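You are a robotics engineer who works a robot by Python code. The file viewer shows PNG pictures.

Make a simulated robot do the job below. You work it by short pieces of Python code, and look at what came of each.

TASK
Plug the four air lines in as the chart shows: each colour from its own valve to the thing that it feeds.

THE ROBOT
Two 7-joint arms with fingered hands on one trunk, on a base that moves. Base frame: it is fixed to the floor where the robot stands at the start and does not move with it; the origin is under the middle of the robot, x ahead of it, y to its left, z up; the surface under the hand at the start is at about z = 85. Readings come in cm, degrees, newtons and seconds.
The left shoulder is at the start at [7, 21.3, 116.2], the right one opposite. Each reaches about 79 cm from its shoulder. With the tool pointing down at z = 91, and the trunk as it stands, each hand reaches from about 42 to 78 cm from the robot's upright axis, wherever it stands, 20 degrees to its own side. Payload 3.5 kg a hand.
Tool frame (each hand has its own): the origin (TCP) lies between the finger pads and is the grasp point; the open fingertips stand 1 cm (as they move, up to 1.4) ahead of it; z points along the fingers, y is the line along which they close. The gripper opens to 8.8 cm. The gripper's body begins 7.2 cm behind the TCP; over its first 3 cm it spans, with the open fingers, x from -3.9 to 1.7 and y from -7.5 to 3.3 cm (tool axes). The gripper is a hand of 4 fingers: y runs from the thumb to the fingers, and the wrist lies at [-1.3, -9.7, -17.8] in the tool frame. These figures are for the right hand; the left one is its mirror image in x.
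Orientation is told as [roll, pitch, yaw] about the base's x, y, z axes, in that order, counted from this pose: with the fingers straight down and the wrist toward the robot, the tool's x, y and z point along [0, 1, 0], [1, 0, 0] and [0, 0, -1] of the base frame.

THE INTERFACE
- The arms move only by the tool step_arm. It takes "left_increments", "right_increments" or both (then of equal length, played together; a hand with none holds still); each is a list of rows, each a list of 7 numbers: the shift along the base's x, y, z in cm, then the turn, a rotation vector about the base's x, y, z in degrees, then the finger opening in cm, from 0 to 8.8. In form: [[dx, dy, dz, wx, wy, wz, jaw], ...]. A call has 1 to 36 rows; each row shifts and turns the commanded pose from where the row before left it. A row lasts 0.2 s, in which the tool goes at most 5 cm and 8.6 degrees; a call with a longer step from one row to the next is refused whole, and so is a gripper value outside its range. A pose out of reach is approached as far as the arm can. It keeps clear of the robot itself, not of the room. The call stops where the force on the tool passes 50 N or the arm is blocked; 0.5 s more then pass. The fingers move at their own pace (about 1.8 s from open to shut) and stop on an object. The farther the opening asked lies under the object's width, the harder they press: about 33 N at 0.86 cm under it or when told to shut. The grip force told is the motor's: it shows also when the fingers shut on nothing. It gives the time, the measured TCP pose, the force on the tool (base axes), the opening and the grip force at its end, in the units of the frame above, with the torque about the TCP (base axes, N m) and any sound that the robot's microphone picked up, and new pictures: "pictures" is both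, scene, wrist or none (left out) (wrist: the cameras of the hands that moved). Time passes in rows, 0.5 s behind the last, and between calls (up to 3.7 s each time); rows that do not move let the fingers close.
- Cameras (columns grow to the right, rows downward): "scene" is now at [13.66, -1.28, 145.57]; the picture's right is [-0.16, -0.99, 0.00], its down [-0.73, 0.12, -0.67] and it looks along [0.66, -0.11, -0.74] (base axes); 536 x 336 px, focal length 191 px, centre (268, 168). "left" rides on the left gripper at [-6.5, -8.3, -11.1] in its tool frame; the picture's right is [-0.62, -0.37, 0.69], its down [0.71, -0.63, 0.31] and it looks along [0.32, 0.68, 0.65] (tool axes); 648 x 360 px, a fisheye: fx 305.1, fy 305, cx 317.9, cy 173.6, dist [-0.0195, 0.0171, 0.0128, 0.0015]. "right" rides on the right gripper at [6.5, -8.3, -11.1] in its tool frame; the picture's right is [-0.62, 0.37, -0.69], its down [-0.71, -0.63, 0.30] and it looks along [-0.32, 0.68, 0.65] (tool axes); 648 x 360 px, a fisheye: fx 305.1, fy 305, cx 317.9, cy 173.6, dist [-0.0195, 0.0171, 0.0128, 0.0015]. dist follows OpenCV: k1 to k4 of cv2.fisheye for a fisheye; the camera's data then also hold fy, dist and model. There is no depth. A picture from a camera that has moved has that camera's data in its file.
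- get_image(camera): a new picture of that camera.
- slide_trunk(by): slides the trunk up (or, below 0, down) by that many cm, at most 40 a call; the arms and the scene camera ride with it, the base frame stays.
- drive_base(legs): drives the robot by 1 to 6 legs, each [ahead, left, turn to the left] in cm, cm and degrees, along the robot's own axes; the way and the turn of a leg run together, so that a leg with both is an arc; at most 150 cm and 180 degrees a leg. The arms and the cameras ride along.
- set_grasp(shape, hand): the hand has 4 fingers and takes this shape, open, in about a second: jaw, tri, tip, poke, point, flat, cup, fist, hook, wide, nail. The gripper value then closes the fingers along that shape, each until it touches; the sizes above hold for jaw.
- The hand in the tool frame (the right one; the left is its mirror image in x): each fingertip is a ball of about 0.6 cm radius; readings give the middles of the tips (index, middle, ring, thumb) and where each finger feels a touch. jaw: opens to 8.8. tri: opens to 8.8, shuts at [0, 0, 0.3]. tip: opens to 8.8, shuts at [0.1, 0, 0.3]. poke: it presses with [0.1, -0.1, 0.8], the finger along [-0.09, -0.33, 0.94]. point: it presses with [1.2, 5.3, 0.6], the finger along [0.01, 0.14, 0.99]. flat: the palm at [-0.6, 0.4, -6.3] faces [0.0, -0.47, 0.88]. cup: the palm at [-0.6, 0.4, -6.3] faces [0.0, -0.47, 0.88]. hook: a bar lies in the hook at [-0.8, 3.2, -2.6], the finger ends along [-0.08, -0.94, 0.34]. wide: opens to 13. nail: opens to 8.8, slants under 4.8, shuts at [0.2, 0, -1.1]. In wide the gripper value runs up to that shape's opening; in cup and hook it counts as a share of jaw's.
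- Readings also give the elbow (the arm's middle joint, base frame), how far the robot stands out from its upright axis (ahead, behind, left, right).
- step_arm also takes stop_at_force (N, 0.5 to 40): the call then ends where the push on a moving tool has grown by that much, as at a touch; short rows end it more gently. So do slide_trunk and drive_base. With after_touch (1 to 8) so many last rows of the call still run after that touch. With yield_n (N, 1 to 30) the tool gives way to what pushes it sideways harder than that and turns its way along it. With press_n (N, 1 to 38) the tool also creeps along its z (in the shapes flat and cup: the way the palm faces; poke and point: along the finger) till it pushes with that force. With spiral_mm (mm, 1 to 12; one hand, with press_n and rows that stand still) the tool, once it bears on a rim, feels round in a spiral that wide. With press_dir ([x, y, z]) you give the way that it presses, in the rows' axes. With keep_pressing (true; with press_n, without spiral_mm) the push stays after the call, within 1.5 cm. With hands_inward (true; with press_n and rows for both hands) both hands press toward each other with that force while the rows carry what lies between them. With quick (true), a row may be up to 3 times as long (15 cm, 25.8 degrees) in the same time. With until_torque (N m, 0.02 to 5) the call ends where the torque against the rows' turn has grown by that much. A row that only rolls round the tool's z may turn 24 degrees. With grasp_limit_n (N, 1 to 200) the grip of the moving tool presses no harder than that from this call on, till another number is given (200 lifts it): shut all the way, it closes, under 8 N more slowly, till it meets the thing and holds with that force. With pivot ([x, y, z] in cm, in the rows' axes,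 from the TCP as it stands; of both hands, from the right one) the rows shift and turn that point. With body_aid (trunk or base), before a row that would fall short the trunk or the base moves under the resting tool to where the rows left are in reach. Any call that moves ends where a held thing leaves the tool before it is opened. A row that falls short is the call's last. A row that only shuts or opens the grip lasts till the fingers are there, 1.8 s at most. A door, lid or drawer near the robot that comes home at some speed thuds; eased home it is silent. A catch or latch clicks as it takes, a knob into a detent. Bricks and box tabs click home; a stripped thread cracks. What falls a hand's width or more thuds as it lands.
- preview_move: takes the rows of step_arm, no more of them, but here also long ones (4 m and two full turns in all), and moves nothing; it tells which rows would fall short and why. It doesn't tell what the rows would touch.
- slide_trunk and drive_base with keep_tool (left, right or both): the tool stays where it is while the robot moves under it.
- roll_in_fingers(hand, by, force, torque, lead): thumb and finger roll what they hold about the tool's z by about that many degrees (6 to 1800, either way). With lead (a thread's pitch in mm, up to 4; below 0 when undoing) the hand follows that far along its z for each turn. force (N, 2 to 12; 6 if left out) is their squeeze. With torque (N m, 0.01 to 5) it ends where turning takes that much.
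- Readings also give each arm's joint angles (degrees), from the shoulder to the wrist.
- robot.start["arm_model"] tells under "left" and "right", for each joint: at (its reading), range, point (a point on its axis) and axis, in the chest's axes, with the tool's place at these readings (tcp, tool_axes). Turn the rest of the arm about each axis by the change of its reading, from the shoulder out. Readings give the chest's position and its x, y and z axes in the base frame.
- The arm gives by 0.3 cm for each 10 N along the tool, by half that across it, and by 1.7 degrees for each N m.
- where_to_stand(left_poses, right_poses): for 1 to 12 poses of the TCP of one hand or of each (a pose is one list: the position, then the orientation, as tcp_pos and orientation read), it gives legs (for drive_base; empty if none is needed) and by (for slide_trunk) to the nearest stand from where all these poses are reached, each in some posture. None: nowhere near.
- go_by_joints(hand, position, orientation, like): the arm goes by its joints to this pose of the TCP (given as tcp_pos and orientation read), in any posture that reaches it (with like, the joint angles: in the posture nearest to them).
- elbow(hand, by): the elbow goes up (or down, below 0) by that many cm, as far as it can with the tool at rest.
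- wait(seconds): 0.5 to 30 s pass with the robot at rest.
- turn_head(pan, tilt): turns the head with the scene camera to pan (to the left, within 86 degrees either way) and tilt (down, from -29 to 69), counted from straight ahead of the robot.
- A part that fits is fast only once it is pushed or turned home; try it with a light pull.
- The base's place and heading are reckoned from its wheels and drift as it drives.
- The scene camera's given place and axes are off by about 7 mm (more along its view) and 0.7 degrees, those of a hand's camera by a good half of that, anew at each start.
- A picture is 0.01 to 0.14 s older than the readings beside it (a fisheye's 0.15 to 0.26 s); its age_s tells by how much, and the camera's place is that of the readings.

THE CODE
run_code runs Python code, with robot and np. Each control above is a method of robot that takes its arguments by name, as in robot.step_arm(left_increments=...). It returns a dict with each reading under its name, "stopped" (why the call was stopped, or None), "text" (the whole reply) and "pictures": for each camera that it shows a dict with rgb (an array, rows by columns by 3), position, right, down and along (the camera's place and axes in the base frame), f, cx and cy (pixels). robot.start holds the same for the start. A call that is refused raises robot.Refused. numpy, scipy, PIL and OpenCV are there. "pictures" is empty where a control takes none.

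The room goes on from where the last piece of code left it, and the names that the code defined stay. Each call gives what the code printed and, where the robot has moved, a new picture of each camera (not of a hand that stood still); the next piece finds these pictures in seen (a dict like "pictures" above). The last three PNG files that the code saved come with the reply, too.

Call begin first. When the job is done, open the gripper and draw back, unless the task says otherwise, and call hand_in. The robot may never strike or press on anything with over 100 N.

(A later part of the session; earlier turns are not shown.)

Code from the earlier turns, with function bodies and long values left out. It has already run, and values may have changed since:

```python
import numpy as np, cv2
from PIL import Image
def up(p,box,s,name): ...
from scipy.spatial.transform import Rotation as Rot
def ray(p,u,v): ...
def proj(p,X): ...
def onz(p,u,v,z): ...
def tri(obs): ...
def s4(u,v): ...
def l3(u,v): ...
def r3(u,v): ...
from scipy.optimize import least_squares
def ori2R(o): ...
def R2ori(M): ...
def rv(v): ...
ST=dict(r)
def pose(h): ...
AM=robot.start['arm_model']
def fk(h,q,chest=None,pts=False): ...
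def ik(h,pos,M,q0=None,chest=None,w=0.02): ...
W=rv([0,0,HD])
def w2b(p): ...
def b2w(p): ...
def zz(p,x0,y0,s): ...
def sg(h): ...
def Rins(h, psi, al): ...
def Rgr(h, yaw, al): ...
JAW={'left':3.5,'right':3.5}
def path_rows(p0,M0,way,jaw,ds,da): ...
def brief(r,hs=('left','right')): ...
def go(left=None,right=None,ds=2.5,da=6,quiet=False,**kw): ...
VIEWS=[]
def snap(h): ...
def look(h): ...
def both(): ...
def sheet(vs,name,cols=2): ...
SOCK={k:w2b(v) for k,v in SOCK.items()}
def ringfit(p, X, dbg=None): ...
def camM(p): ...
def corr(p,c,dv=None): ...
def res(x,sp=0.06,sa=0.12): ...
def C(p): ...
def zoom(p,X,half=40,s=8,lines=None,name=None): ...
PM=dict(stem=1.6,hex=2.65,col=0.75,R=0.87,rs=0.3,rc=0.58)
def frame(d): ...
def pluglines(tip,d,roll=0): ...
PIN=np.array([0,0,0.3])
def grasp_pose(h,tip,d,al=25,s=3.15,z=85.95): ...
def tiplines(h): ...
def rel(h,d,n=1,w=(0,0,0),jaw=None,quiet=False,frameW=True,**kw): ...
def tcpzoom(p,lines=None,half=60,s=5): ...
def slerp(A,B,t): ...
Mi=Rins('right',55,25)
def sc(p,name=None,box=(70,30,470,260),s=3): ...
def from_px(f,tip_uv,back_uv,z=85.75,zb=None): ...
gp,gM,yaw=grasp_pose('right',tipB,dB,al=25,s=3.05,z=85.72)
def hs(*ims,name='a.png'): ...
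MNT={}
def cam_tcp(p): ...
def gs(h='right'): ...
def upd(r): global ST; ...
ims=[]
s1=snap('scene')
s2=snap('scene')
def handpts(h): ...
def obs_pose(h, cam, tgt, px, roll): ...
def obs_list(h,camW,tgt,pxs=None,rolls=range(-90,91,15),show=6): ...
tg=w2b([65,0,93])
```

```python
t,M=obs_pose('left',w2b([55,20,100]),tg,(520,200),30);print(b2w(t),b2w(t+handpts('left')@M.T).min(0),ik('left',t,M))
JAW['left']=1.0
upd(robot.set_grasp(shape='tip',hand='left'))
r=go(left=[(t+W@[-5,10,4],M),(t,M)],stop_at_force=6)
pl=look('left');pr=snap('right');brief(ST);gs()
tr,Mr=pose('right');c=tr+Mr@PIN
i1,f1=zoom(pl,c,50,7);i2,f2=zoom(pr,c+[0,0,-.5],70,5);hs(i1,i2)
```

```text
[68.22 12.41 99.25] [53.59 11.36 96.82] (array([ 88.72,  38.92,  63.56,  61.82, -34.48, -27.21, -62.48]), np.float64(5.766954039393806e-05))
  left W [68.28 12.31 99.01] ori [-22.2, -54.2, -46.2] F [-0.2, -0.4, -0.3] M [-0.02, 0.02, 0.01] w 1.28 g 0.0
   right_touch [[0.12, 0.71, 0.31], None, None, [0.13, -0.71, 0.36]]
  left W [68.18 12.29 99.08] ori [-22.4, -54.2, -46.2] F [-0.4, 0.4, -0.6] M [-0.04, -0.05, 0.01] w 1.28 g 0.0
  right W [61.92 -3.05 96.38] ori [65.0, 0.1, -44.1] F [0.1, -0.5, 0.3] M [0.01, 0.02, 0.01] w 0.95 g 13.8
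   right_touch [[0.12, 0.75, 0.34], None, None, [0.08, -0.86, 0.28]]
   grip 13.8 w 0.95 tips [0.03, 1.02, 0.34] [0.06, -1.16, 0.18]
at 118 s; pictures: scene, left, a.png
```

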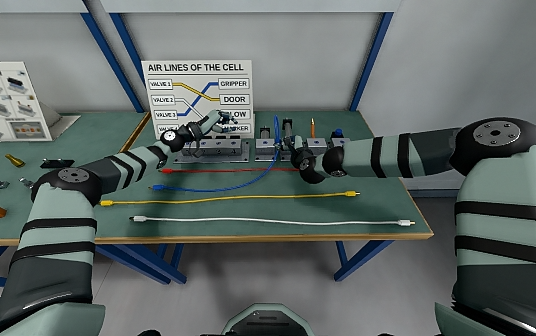

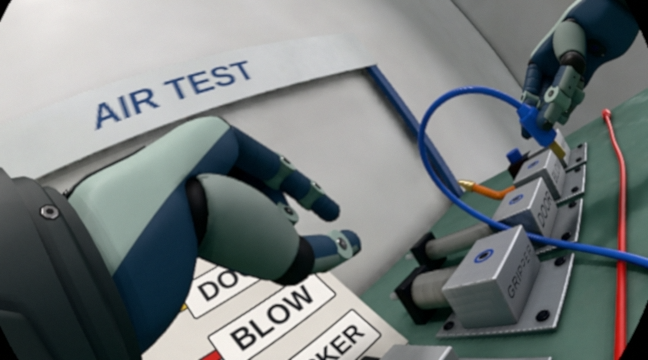

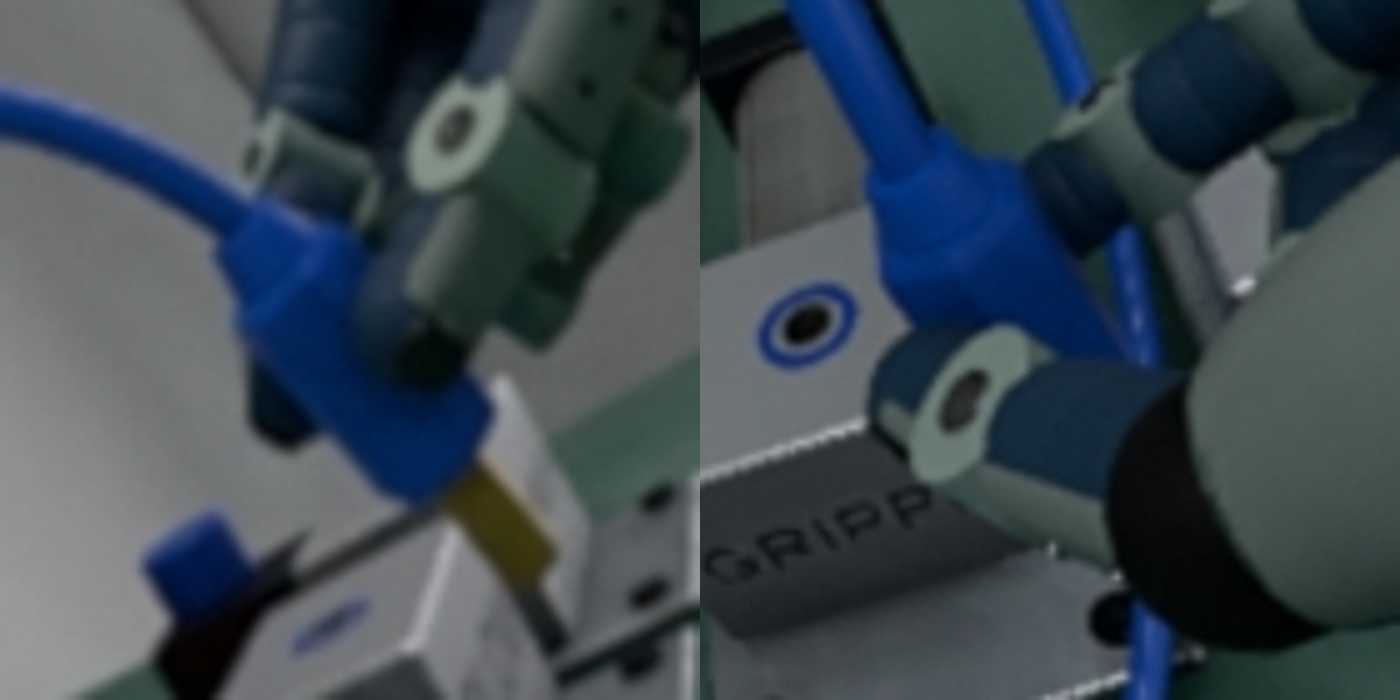

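```python
def plug_parts(tip,d,fl):
    d=d/np.linalg.norm(d); u=fl-d*(fl@d);u/=np.linalg.norm(u);v=np.cross(d,u)
    def ring(s_,r_,n,ph=0):
        t=np.linspace(0,2*np.pi,n+1)+ph; return tip-d*s_+r_*(np.outer(np.cos(t),u)+np.outer(np.sin(t),v))
    s1=PM['stem'];s2=s1+PM['hex'];s3=s2+PM['col']
    return dict(t0=ring(0,PM['rs']*.85,16),t1=ring(s1,PM['rs'],16),A=ring(s1,PM['R'],6,np.pi/6),B=ring(s2,PM['R'],6,np.pi/6),c0=ring(s2,.68,16),c1=ring(s3,PM['rc'],16))
def plines(tip,d,fl):
    P_=plug_parts(tip,d,fl); return [P_[k] for k in('t0','t1','A','B','c1')]+[np.array([P_['A'][i],P_['B'][i]]) for i in range(6)]
def sdist(poly,uv):
    H=cv2.convexHull(poly.astype(np.float32)); return cv2.pointPolygonTest(H,(float(uv[0]),float(uv[1])),True)
def fitplug(h,obs,al=25,tip0=None,d0=None,prior=True):
    # obs: (f,kind,u,v); kinds tip, col (centres), hex, stem, cone (outline points), hexf/hexr (face centres)
    t,M=pose(h); fl=M[:,1]; a=np.radians(al)
    if d0 is None: d0=M@np.array([-sg(h)*np.cos(a),0,np.sin(a)])
    pin=t+M@[0,-.03,.3]
    if tip0 is None: tip0=pin+d0*3.05
    _,u,v=frame(d0)
    def un(x): d=d0+x[3]*u+x[4]*v; return tip0+x[:3],d/np.linalg.norm(d)
    def f(x):
        tip,d=un(x);P_=plug_parts(tip,d,rv(d*x[5]*57.3)@fl);e=[]
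        for ff,k,uu,vv in obs:
            p,a_,b_=ff(uu,vv);uv=np.array([a_,b_])
            if k in('tip','col','hexf','hexr'): e+=list((proj(p,tip-d*dict(tip=0,col=5,hexf=1.6,hexr=4.25)[k])-uv)/.6)
            else:
                pts=np.vstack([P_[j] for j in dict(hex='AB',stem=('t0','t1'),cone=('c0','c1'))[k]]); e.append(sdist(proj(p,pts),uv)/.4)
        if prior:
            w=pin-tip; e+=list((w-d*(w@d))/.25); e.append((d@fl)/.06)
        return np.r_[e,x[5]/.15,x[:3]/3,x[3:5]/1]
    s=least_squares(f,np.zeros(6),diff_step=None,x_scale=1,jac=lambda x:np.stack([(f(x+1e-2*k*np.eye(6)[i])-f(x-1e-2*k*np.eye(6)[i]))/(2e-2*k) for i,k in enumerate([1,1,1,.3,.3,1])],1),loss='soft_l1')
    tip,d=un(s.x);sd=np.sqrt(np.diag(np.linalg.inv(s.jac.T@s.jac)))
    print('tip W',b2w(tip),'dir W',(d@W).round(3),'tilt',round(np.degrees(np.arccos(-d[2])),1),'| tool tip',(tip-t)@M,'dir',(d@M).round(3),'sd',sd[:5]);print('  res',s.fun[:-6].round(1))
    return tip,d,rv(d*s.x[5]*57.3)@fl
tip,d,fl=fitplug('right',[(f1,'tip',535,570),(f1,'col',240,235),(f1,'hex',300,393),(f1,'hex',375,478),(f1,'hex',490,395),(f1,'hex',455,480),(f1,'stem',480,545),(f1,'stem',522,505),
   (f2,'col',208,168),(f2,'hex',345,218),(f2,'hex',410,320),(f2,'hex',185,280),(f2,'hex',205,318),(f2,'cone',168,185)])
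i1,f1=zoom(pl,c,50,7,plines(tip,d,fl));i2,f2=zoom(pr,c+[0,0,-.5],70,5,plines(tip,d,fl));hs(i1,i2)
```

```text
tip W [61.53 -3.08 93.31] dir W [-0.17 -0.15 -0.97] tilt 13.2 | tool tip [-2.89 -0.3   1.08] dir [-0.98 -0.05  0.21] sd [0.03 0.07 0.03 0.03 0.02]
  res [ 0.3 -1.5 -3.3 -2.5  3.4  2.3 -0.9 -1.5 -0.   1.   1.6  3.7  0.4  0.3  0.5  3.2 -1.6 -0.1 -0.8  0.1 -0.8]
at 118 s; pictures: a.png
```

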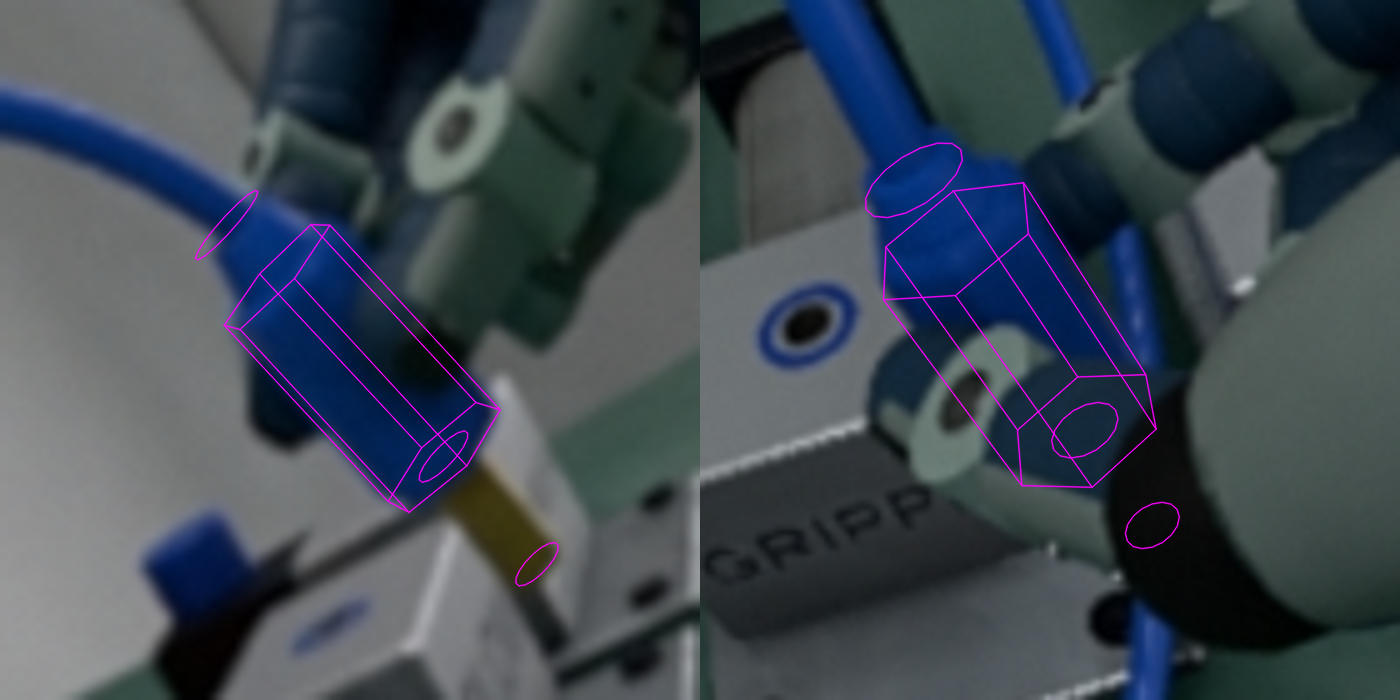

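```python
def anchor(p,skip=(),thr=.42,verbose=True):
    q=C(p); ob=[]
    for k,X in SOCK.items():
        if k in skip: continue
        o=ringfit(q,X)
        if o is not None and o[1]>thr: ob.append((k,o[0],o[1]))
    def f(x):
        c_=corr(q,np.zeros(6),x); return np.r_[np.concatenate([(proj(c_,SOCK[k])-uv)/.3 for k,uv,_ in ob]) if ob else [],x[:3]/.1,x[3:]/.2]
    s=least_squares(f,np.zeros(6))
    if verbose: print('anchor',p['hand'],[(k,(uv-proj(q,SOCK[k])).round(1).tolist()) for k,uv,_ in ob],'corr',s.x)
    return corr(q,np.zeros(6),s.x)
al_=anchor(pl);ar_=anchor(pr)
def rebind(f,p): 
    return lambda u,v:(p,)+tuple(f(u,v)[1:])
g1=rebind(f1,al_);g2=rebind(f2,ar_)
tip,d,fl=fitplug('right',[(g1,'tip',535,570),(g1,'col',240,235),(g1,'hex',300,393),(g1,'hex',375,478),(g1,'hex',490,395),(g1,'hex',455,480),(g1,'stem',480,545),(g1,'stem',522,505),
   (g2,'col',208,168),(g2,'hex',345,218),(g2,'hex',410,320),(g2,'hex',185,280),(g2,'hex',205,318),(g2,'cone',168,185)])
i1,f1=zoom(al_,c,50,7,plines(tip,d,fl));i2,f2=zoom(ar_,c+[0,0,-.5],70,5,plines(tip,d,fl));hs(i1,i2)
print(np.degrees(np.arccos(ray(*g1(535,570))[1]@ray(*g1(240,235))[1])),np.linalg.norm(al_['position']-c))
```

```text
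anchor left [('d1', [2.0, 0.5])] corr [ 0.1   0.01  0.09 -0.06 -0.06  0.08]
anchor right [('v2', [-1.2, -0.5]), ('v3', [-1.5, -0.5]), ('v4', [-1.8, -0.8]), ('d1', [-2.0, -0.9]), ('d4', [-0.1, -0.8])] corr [-0.   -0.11 -0.13  0.03  0.06  0.04]
tip W [61.71 -3.16 93.29] dir W [-0.12 -0.14 -0.98] tilt 10.8 | tool tip [-2.88 -0.11  1.12] dir [-0.97 -0.02  0.25] sd [0.03 0.05 0.03 0.01 0.02]
  res [ 0.7  0.3  1.  -3.8  1.   1.8  1.2  0.7  0.5  0.8  1.2  0.1  0.8  0.3  0.5 -0.   1.9 -0.2 -0.3  0.1 -0.4]
11.170075937462967 24.106413732261487
at 118 s; pictures: a.png
```

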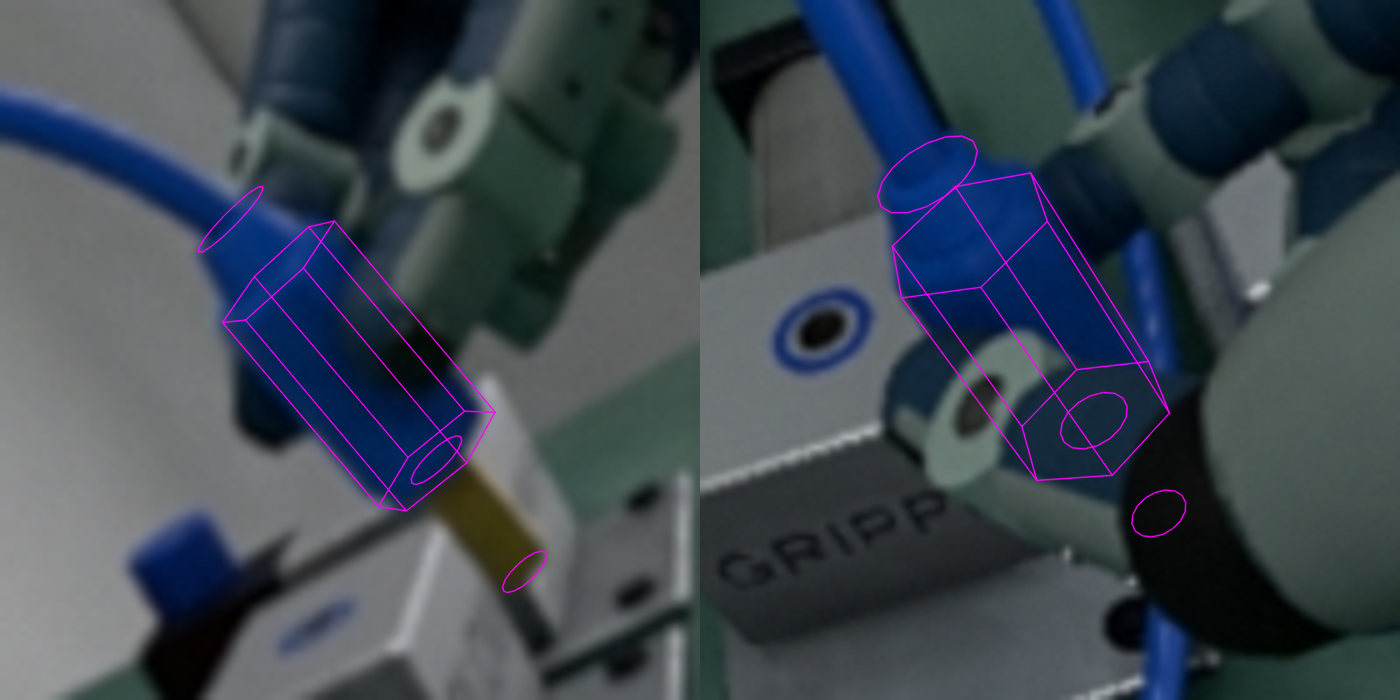

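```python
def movetip(h,tip,target,w=(0,0,0),ds=.6,da=2,**kw):
    # shift so that the plug tip goes to target, turning by w (base axes) about the tip
    t,M=pose(h); Rr=rv(w); t1=target+Rr@(t-tip); dd=t1-t
    n=max(1,int(np.ceil(max(np.linalg.norm(dd)/ds,np.linalg.norm(w)/da))))
    return rel(h,dd,n,w,frameW=False,**kw)
def upright(d): 
    a=np.cross(d,[0,0,-1.]); return a/np.linalg.norm(a)*np.degrees(np.arccos(-d[2]))
def inspect(h,skip=(),lines=None,hl=50,sl=7):
    o='left' if h=='right' else 'right'
    upd(robot.wait(seconds=0.5))
    A=anchor(snap(o),skip);B=anchor(snap(h),skip)
    t,M=pose(h);c=t+M@PIN+[0,0,-1.2]
    i1,f1=zoom(A,c,hl,sl,lines);i2,f2=zoom(B,c+[0,0,.7],70,5,lines);hs(i1,i2)
    return A,B,f1,f2,c
w=upright(d)*.5
r=movetip('right',tip,SOCK['d1']+[0,0,1.2],w,stop_at_force=4);gs()
A,B,f1,f2,c=inspect('right')
```

```text
right W [69.65  1.58 94.36] ori [70.0, -0.5, -43.9] F [-0.2, 0.9, 0.2] M [-0.01, 0.01, -0.01] w 0.99 g 12.8
   right_touch [[0.12, 0.68, 0.31], None, None, [0.09, -0.78, 0.38]]
   grip 12.8 w 0.99 tips [0.03, 1.02, 0.34] [0.06, -1.16, 0.18]
anchor left [('d1', [1.3, 0.8])] corr [ 0.06 -0.01  0.08 -0.07 -0.03  0.04]
anchor right [('v4', [0.3, 0.5]), ('d3', [2.6, -0.1])] corr [ 0.12  0.06 -0.05  0.04 -0.04  0.17]
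at 123 s; pictures: scene, right, a.png
```

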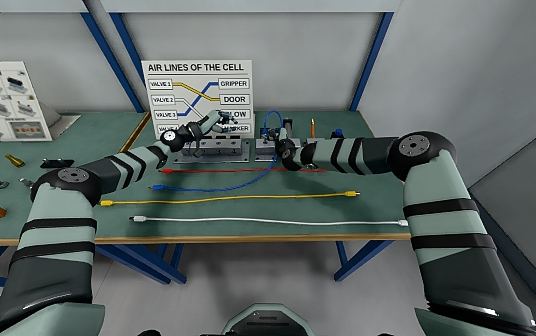

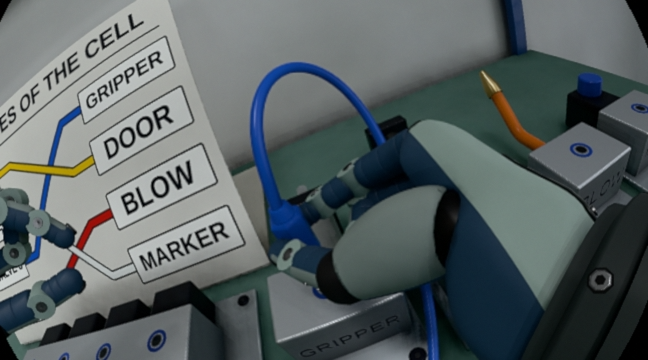

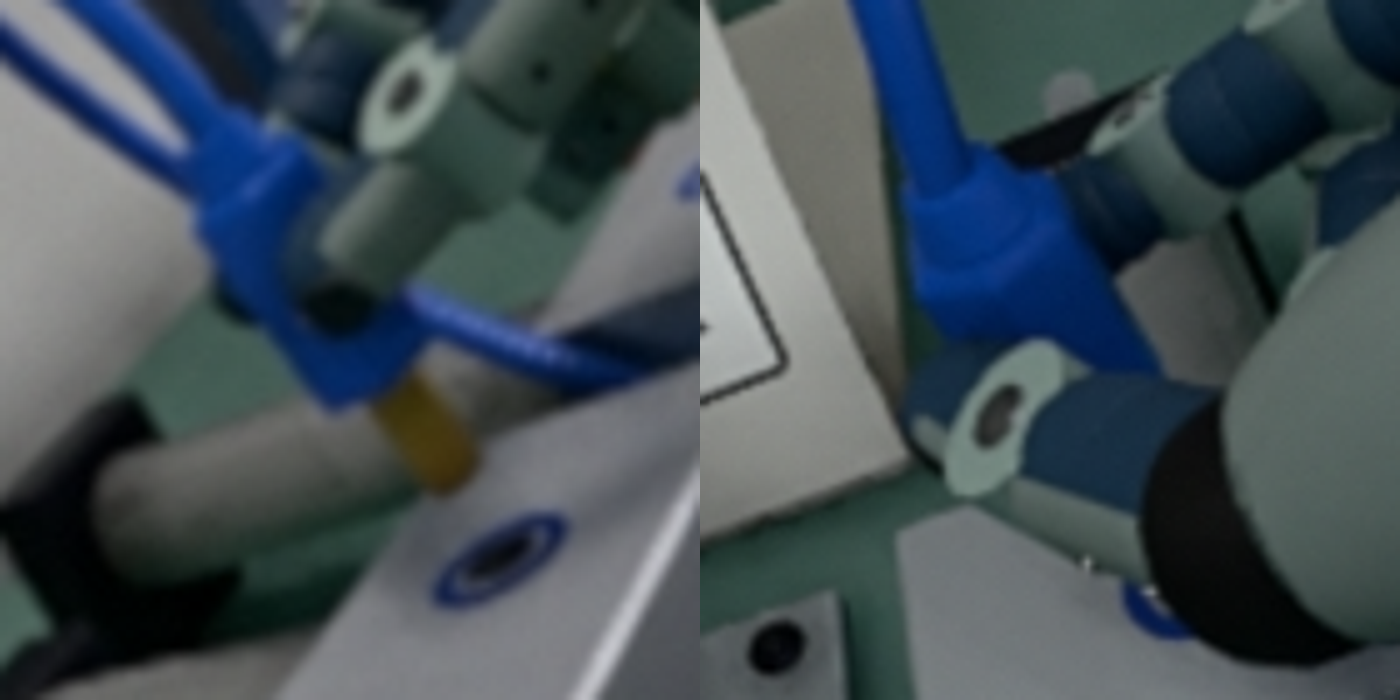

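```python
PM['col']=.62
tip,d,fl=fitplug('right',[(f1,'tip',456,475),(f1,'hex',198,235),(f1,'hex',285,352),(f1,'hex',330,408),(f1,'hex',420,345),(f1,'hex',312,172),(f1,'stem',395,440),(f1,'stem',452,410),(f1,'cone',240,110),
   (f2,'col',243,185),(f2,'hex',375,228),(f2,'hex',445,340),(f2,'hex',218,295),(f2,'hex',238,333),(f2,'cone',205,195),(f2,'hex',350,180)],al=14)
def show(A,B,c,tip,d,fl,k,hl=50,sl=7):
    ln=plines(tip,d,fl)+[np.array([SOCK[k],SOCK[k]+[0,0,2]])]
    hs(zoom(A,c,hl,sl,ln)[0],zoom(B,c+[0,0,.7],70,5,ln)[0]); print('tip-socket W',(tip-SOCK[k])@W)
show(A,B,c,tip,d,fl,'d1')
```

```text
tip W [69.61  1.52 91.14] dir W [-0.06 -0.07 -1.  ] tilt 5.3 | tool tip [-3.06 -0.05  1.05] dir [-0.97 -0.02  0.25] sd [0.04 0.05 0.02 0.01 0.01]
  res [ 0.7  0.2 -0.6 -0.2  0.9  3.8  3.4 -0.4 -0.8 -0.9 -0.4 -2.9  0.3  0.3  0.6 -1.5  0.4 -1.7  0.1  0.2 -0.  -0.3]
tip-socket W [ 0.01 -0.11  1.11]
at 123 s; pictures: a.png
```

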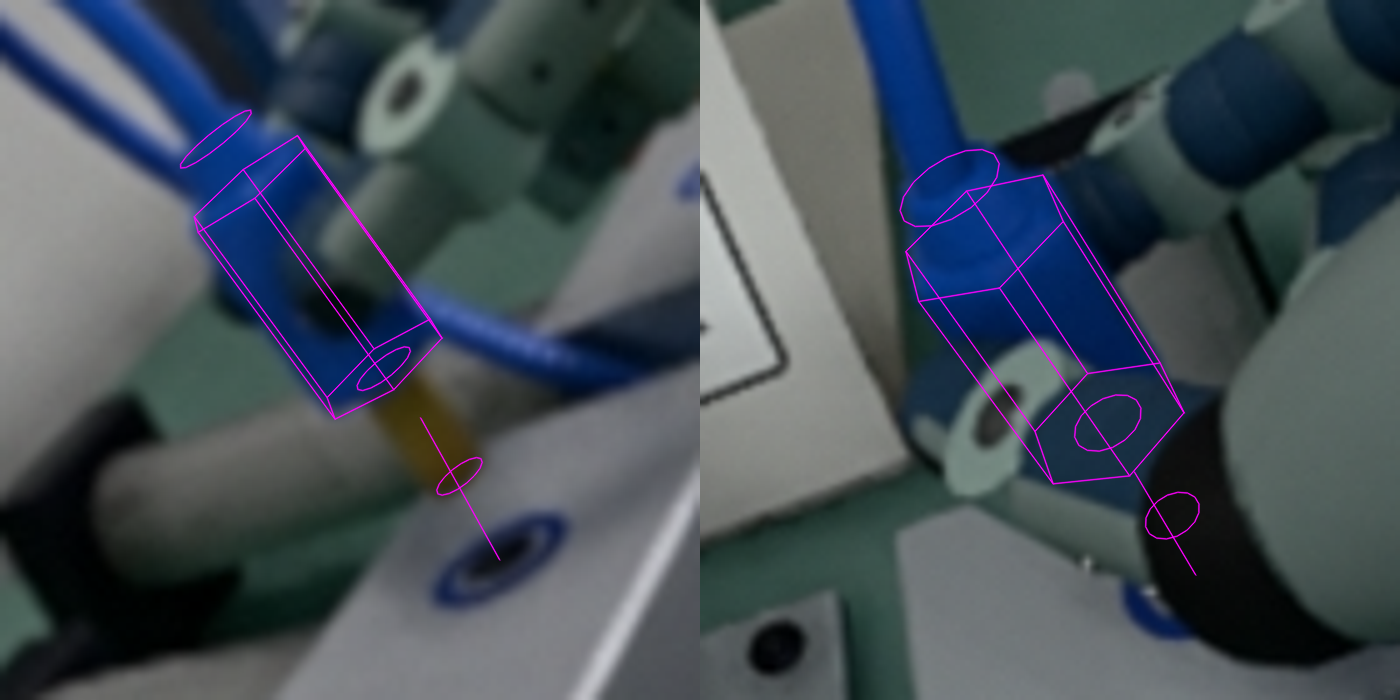

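```python
r=movetip('right',tip,SOCK['d1']+[0,0,.5],upright(d)*.5,stop_at_force=4)
z0=pose('right')[0][2]-.5;print('TCP z for tip at rim',z0)
r=rel('right',[0,0,-1.5],12,stop_at_force=3);gs();print('depth',z0-pose('right')[0][2])
A,B,f1,f2,c=inspect('right',skip=('d1',))
```

```text
right W [69.71  1.69 93.67] ori [72.7, -0.5, -44.0] F [0.2, 0.5, -0.4] M [-0.04, 0.02, -0.02] w 0.99 g 13.3
   right_touch [[0.11, 0.79, 0.35], None, None, [0.1, -0.79, 0.31]]
TCP z for tip at rim 93.17
  right W [69.64  1.59 92.66] ori [72.7, -0.6, -44.0] F [2.0, -0.4, 2.0] M [0.01, -0.03, -0.02] w 0.83 g 29.0
  STOPPED stopped in row 12 (right hand): the force on the tool changed by as much as was asked; the commanded pose now lies on the row's line, as far along as the tool got
   right_touch [[0.12, 0.72, 0.36], None, None, [0.12, -0.8, 0.18]]
   grip 29.0 w 0.83 tips [0.03, 1.02, 0.34] [0.09, -1.03, 0.18]
depth 0.5100000000000051
anchor left [] corr [0. 0. 0. 0. 0. 0.]
anchor right [('v3', [-2.4, -0.6]), ('v4', [-2.4, -1.0]), ('d3', [1.9, -2.0])] corr [ 0.1   0.   -0.21 -0.03 -0.01  0.1 ]
at 127 s; pictures: scene, right, a.png
```

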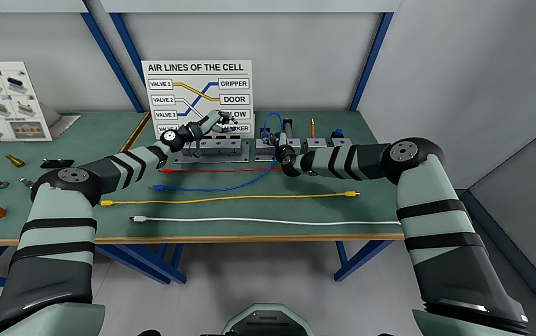

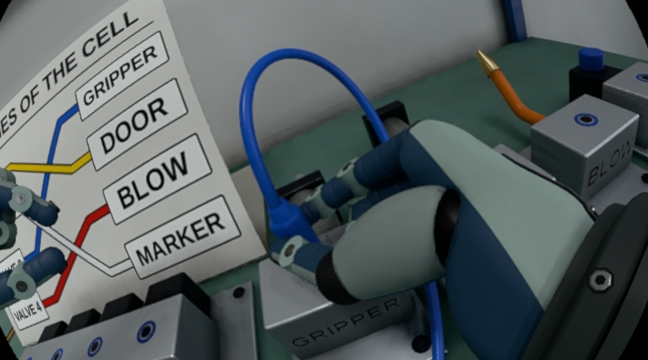

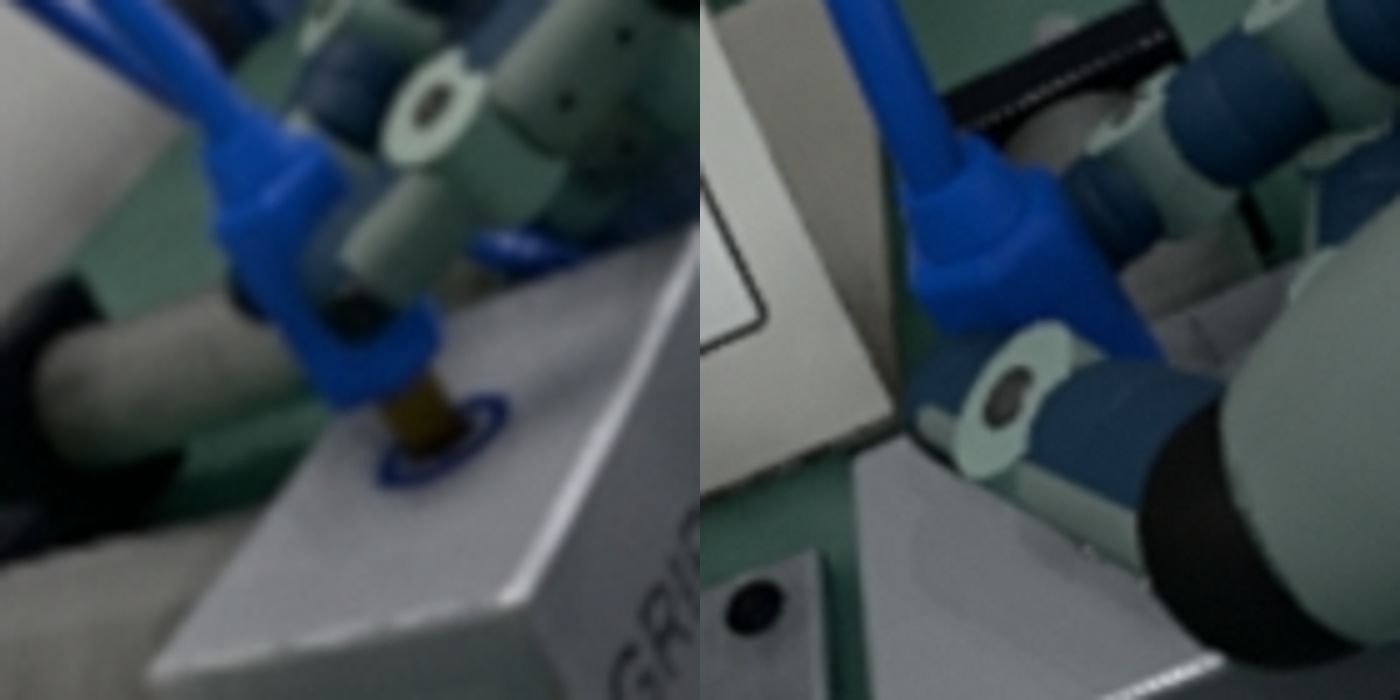

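```python
def push(h,z0,steps=6,dz=.25,fmax=18):
    for i in range(steps):
        r=rel(h,[0,0,-dz],2,quiet=True,stop_at_force=fmax)
        F=np.array(r[h+'_force'])@W
        print('depth',round(z0-r[h+'_tcp_pos'][2],2),'F',F.round(1),'M',(np.array(r[h+'_moment'])@W).round(2),'g',r[h+'_grip_force'],'w',r[h+'_width'],r.get('heard',''),r[h+'_fingertips'][0],r[h+'_fingertips'][3],[t for t in r.get(h+'_touch',[None]*4)[1:3]],r['stopped'] or '')
        if r.get('heard') or F[2]>fmax or r['stopped']: break
    return r
r=rel('right',[.05,0,0],1,quiet=True)
r=push('right',z0,5)
A,B,f1,f2,c=inspect('right',skip=('d1',))
```

```text
depth 0.54 F [ 0.5 -0.1  5.5] M [-0.01 -0.01  0.  ] g 30.1 w 0.83  [0.03, 1.02, 0.34] [0.09, -1.03, 0.18] [None, None] 
depth 0.85 F [-0.3 -0.9  5. ] M [-0.01 -0.05 -0.01] g 30.3 w 0.83  [0.03, 1.02, 0.34] [0.09, -1.03, 0.18] [None, None] 
depth 1.01 F [-0.7 -0.1  7.4] M [ 0.02 -0.02  0.03] g 29.7 w 0.83  [0.03, 1.02, 0.34] [0.09, -1.03, 0.18] [None, None] 
depth 1.06 F [-0.9 -0.7  9.6] M [ 0.   -0.08  0.02] g 30.1 w 0.83  [0.03, 1.02, 0.34] [0.24, -1.03, 0.22] [None, None] 
depth 1.15 F [-1.  -0.1 12.9] M [-0.03 -0.02  0.03] g 30.0 w 0.83  [0.03, 1.02, 0.34] [0.24, -1.03, 0.22] [None, [-2.96, 1.26, -2.71]] 
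anchor left [] corr [0. 0. 0. 0. 0. 0.]
anchor right [('v3', [-1.7, -1.3]), ('v4', [-1.8, -1.9]), ('d3', [0.9, -2.9])] corr [ 0.02  0.03 -0.2   0.04 -0.01  0.05]
at 132 s; pictures: scene, right, a.png
```

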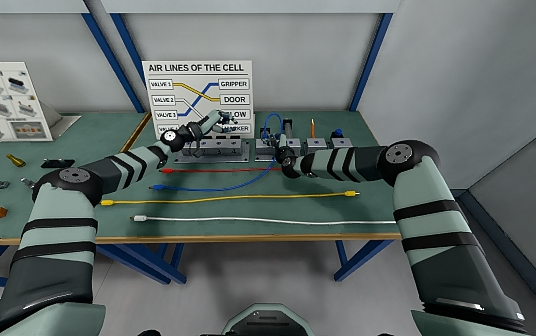

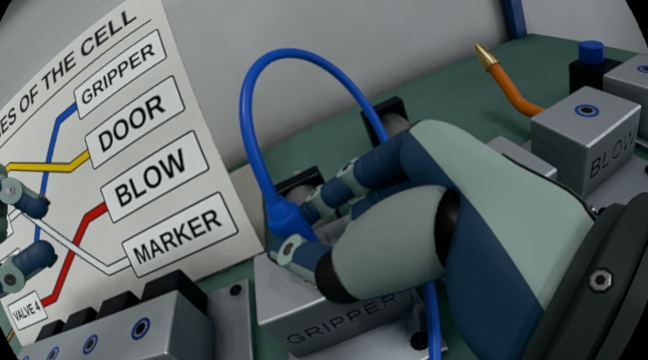

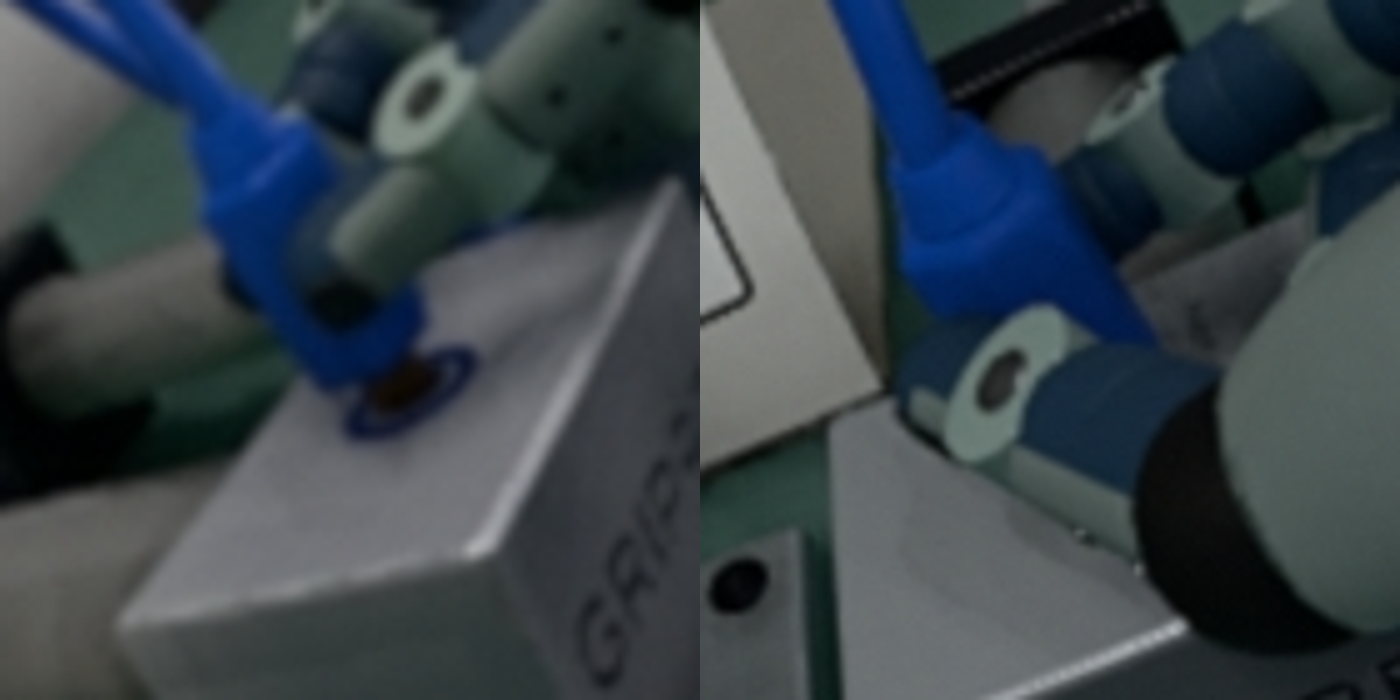

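```python
def tilt(h,deg,n=6,**kw):
    # raise the wrist by turning about the pinch axis
    t,M=pose(h); ax=np.cross([0,0,1.],M[:,2]);ax/=np.linalg.norm(ax)
    return rel(h,[0,0,0],n,ax*deg,frameW=False,pivot=[float(x) for x in M@PIN],**kw)
r=rel('right',[0,0,.25],2)
r=tilt('right',12,8);gs()
z0+=0.3*(np.sin(np.radians(29.3))-np.sin(np.radians(17.3)))
r=push('right',z0,6,dz=.2,fmax=20)
A,B,f1,f2,c=inspect('right',skip=('d1',))
```

```text
right W [69.65  1.62 92.03] ori [73.1, -0.7, -44.1] F [-1.3, -0.3, 10.3] M [0.01, -0.03, 0.02] w 0.83 g 30.0
   right_touch [[0.05, 0.75, 0.31], None, None, [0.13, -0.85, 0.17]]
  right W [69.69  1.63 92.1 ] ori [61.4, -0.6, -44.2] F [-1.3, 0.5, 8.2] M [0.04, -0.08, -0.01] w 0.83 g 29.9
   right_touch [[0.15, 0.73, 0.32], None, None, [0.21, -0.85, 0.21]]
   grip 29.9 w 0.83 tips [0.03, 1.02, 0.34] [0.24, -1.03, 0.22]
depth 1.16 F [-3.  -1.9 11.7] M [ 0.07 -0.08  0.04] g 30.8 w 0.83  [0.14, 0.84, 0.3] [0.24, -1.03, 0.22] [None, None] 
depth 1.19 F [-2.6 -1.  12.4] M [ 0.06 -0.08  0.02] g 30.1 w 0.84  [0.14, 0.84, 0.3] [0.24, -1.03, 0.22] [None, None] 
depth 1.22 F [-3.9 -1.  15.3] M [ 0.08 -0.04  0.01] g 30.2 w 0.84  [0.14, 0.84, 0.3] [0.24, -1.03, 0.22] [None, None] 
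depth 1.27 F [-2.6 -1.9 16.9] M [ 0.06 -0.09  0.02] g 29.7 w 0.89  [0.14, 0.84, 0.3] [0.34, -1.05, 0.22] [None, None] 
depth 1.42 F [-2.6 -1.8 17.7] M [ 0.06 -0.16  0.07] g 29.9 w 0.89  [0.14, 0.84, 0.3] [0.44, -1.1, 0.2] [None, None] 
depth 1.48 F [-2.9 -2.5 18.9] M [ 0.03 -0.15  0.06] g 30.3 w 0.9  [0.14, 0.84, 0.3] [0.43, -1.06, 0.29] [None, None] 
anchor left [] corr [0. 0. 0. 0. 0. 0.]
anchor right [('v3', [-1.6, 0.1]), ('v4', [-2.0, -0.3]), ('d3', [0.9, -1.2]), ('d4', [1.2, -1.1])] corr [ 0.05 -0.06 -0.13  0.09 -0.02  0.04]
at 139 s; pictures: scene, right, a.png
```

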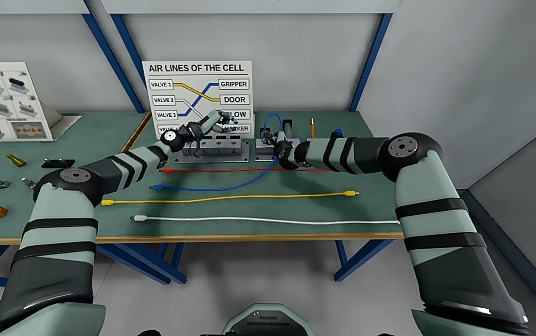

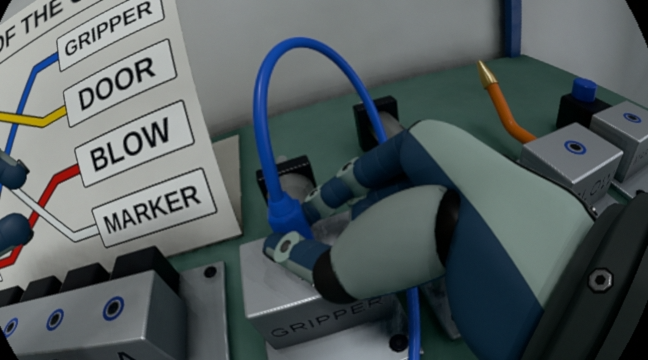

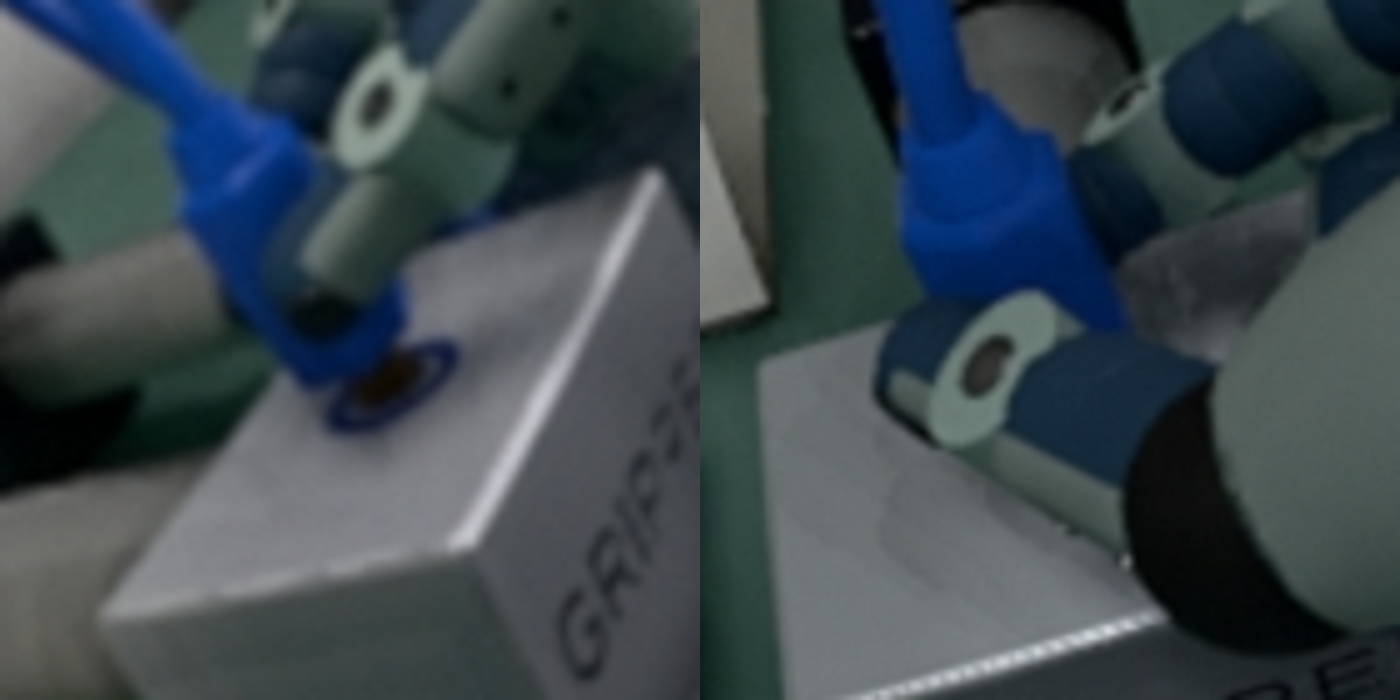

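```python
A=corr(C(VIEWS[-2]),np.zeros(6),np.array([.06,-.01,.08,-.07,-.03,.04]))
f1=rebind(f1,A)
tip,d,fl=fitplug('right',[(f1,'hex',183,215),(f1,'hex',255,325),(f1,'hex',298,385),(f1,'hex',405,305),(f1,'hex',345,372),(f1,'hex',300,135),(f1,'stem',362,385),(f1,'stem',412,360),(f1,'cone',168,135),(f1,'col',203,112),
   (f2,'col',248,135),(f2,'hex',368,170),(f2,'hex',420,310),(f2,'hex',203,240),(f2,'hex',225,290),(f2,'cone',203,145)],al=26,prior=False)
show(A,B,c,tip,d,fl,'d1')
print('axis at rim',(tip-d*(tip[2]-SOCK['d1'][2])/d[2]-SOCK['d1'])@W)
```

```text
tip W [69.62  1.65 89.06] dir W [-0.06 -0.04 -1.  ] tilt 4.1 | tool tip [-2.29 -0.13  1.36] dir [-0.91 -0.04  0.41] sd [0.08 0.06 0.03 0.02 0.02]
  res [-0.1 -1.2 -0.6  2.4  2.4  0.9  3.8 -1.7 -1.7 -1.  -0.6  0.5 -3.6 -1.2  0.8  0.5 -0.4  0.5]
tip-socket W [ 0.02  0.02 -0.97]
axis at rim [0.08 0.06 0.  ]
at 139 s; pictures: a.png
```

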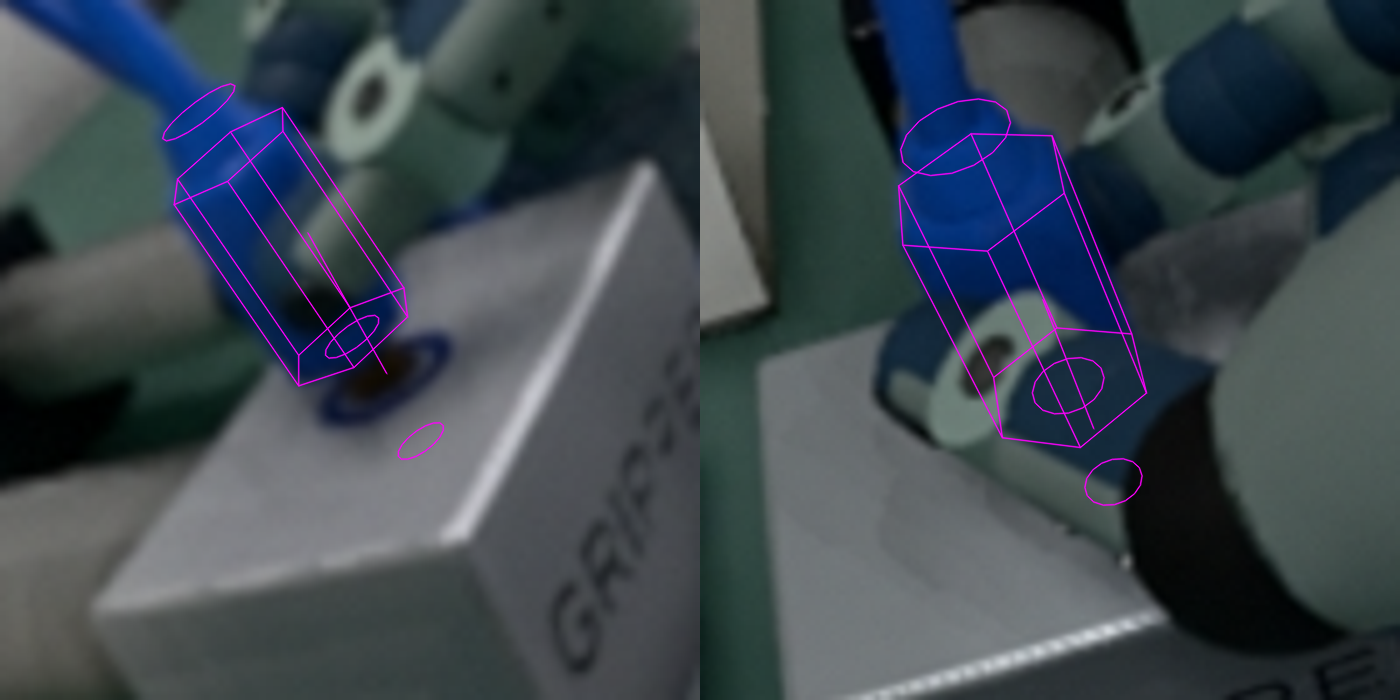

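```python
def log(h,r,z0):
    F=np.array(r[h+'_force'])@W
    print('W',b2w(r[h+'_tcp_pos']),'depth',round(z0-r[h+'_tcp_pos'][2],2),'F',F.round(1),'M',(np.array(r[h+'_moment'])@W).round(2),'g',r[h+'_grip_force'],r.get('heard',''),r[h+'_fingertips'][0],r[h+'_fingertips'][3],[t for t in r.get(h+'_touch',[None]*4)[1:3] if t],r['stopped'] or '')
r=rel('right',[0,0,.2],2,quiet=True);log('right',r,z0)
for i in range(4):
    r=rel('right',[-.09,-.07,0],1,quiet=True);r=upd(robot.wait(seconds=.5));log('right',r,z0)
A,B,f1,f2,c=inspect('right',skip=('d1',))
```

```text
W [69.61  1.5  91.73] depth 1.5 F [-1.5 -2.  17.3] M [-0.02 -0.12  0.05] g 29.8  [0.14, 0.84, 0.3] [0.43, -1.06, 0.29] [] 
W [69.6   1.49 91.74] depth 1.49 F [-0.6 -1.8 16.6] M [ 0.05 -0.1   0.03] g 29.8  [0.14, 0.84, 0.3] [0.43, -1.06, 0.29] [] 
W [69.71  1.51 91.72] depth 1.51 F [ 0.5 -0.9 16.4] M [ 0.02 -0.14  0.07] g 30.1  [0.14, 0.84, 0.3] [0.43, -1.06, 0.29] [] 
W [69.62  1.39 91.8 ] depth 1.43 F [ 3.1 -0.8 16.2] M [-0.   -0.15  0.04] g 30.1  [0.14, 0.84, 0.3] [0.43, -1.06, 0.29] [] 
W [69.57  1.34 91.58] depth 1.65 F [ 3.5 -0.4 15. ] M [ 0.03 -0.16 -0.01] g 29.9  [0.14, 0.84, 0.3] [0.43, -1.06, 0.29] [] 
anchor left [] corr [0. 0. 0. 0. 0. 0.]
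anchor right [('v3', [-1.7, -0.4]), ('v4', [-2.2, -0.6]), ('d3', [-0.0, 0.1]), ('d4', [0.6, 0.2])] corr [ 0.01 -0.11 -0.07 -0.04  0.    0.11]
at 144 s; pictures: scene, a.png
```

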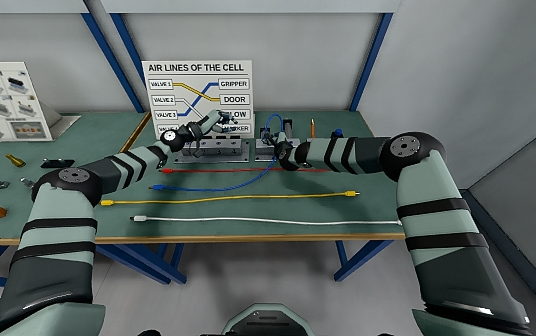

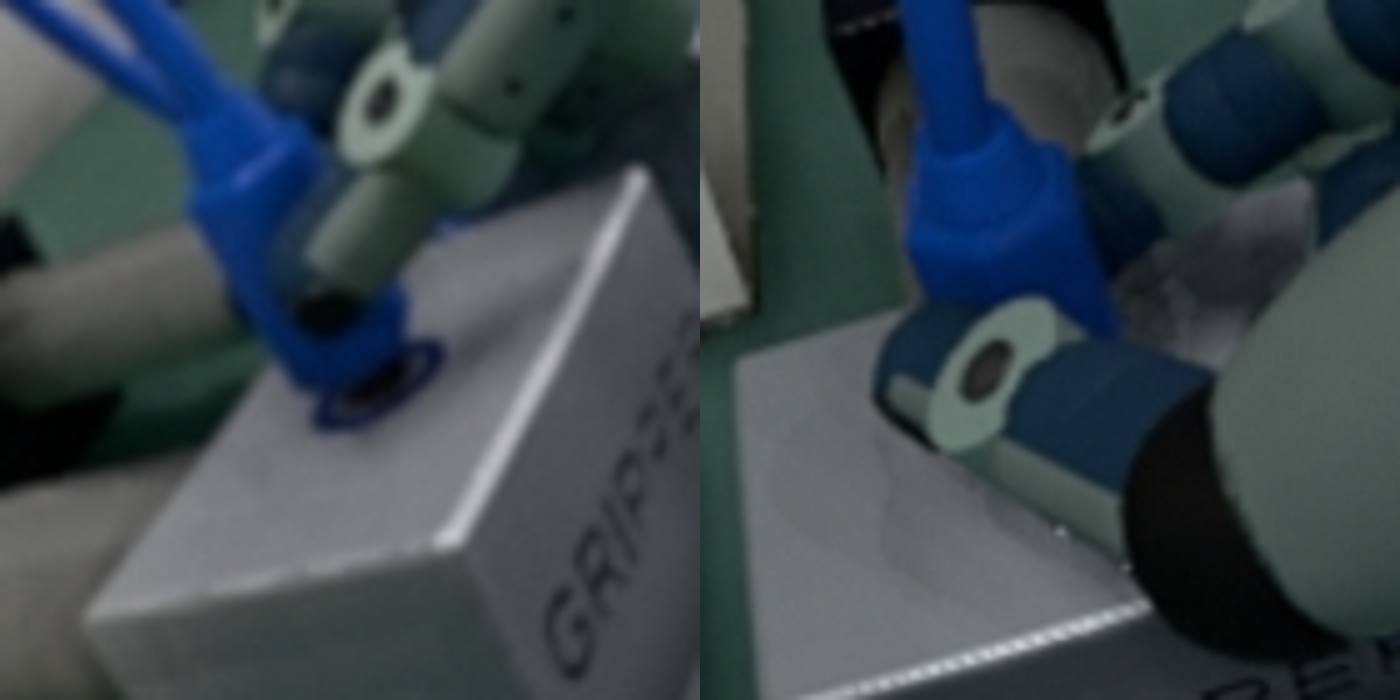

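```python
r=rel('right',[.13,0,0],1,quiet=True);log('right',r,z0)
for i in range(5):
    r=rel('right',[0,0,-.2],1,quiet=True,grasp_limit_n=200);log('right',r,z0)
    if r.get('heard') or r['right_force'][2]>25: break
A,B,f1,f2,c=inspect('right',skip=('d1',))
```

```text
W [69.6   1.34 91.57] depth 1.66 F [ 1.5 -0.6 13.3] M [ 0.02 -0.15 -0.03] g 29.9  [0.14, 0.84, 0.3] [0.43, -1.06, 0.29] [] 
W [69.61  1.35 91.56] depth 1.67 F [ 0.2 -0.6 15.4] M [-0.02 -0.13 -0.03] g 33.3  [0.14, 0.84, 0.3] [0.43, -1.06, 0.29] [] 
W [69.52  1.36 91.48] depth 1.75 F [ 0.9  0.3 17.6] M [-0.01 -0.18  0.  ] g 32.7  [0.14, 0.84, 0.3] [0.43, -1.06, 0.29] [] 
W [69.51  1.43 91.32] depth 1.91 F [ 1.  -0.5 18.9] M [ 0.01 -0.15  0.01] g 33.1  [0.14, 0.84, 0.3] [0.57, -1.12, 0.1] [] 
W [69.43  1.33 91.  ] depth 2.23 F [ 0.9  0.  17.9] M [ 0.01 -0.15 -0.01] g 32.7 snap [0.14, 0.84, 0.3] [0.73, -1.12, 0.13] [] 
anchor left [] corr [0. 0. 0. 0. 0. 0.]
anchor right [('v3', [-2.5, 0.0]), ('v4', [-2.7, -0.4]), ('d3', [0.9, -1.1]), ('d4', [1.2, -0.9])] corr [ 0.07 -0.08 -0.15  0.01 -0.    0.02]
at 146 s; pictures: scene, right, a.png
```

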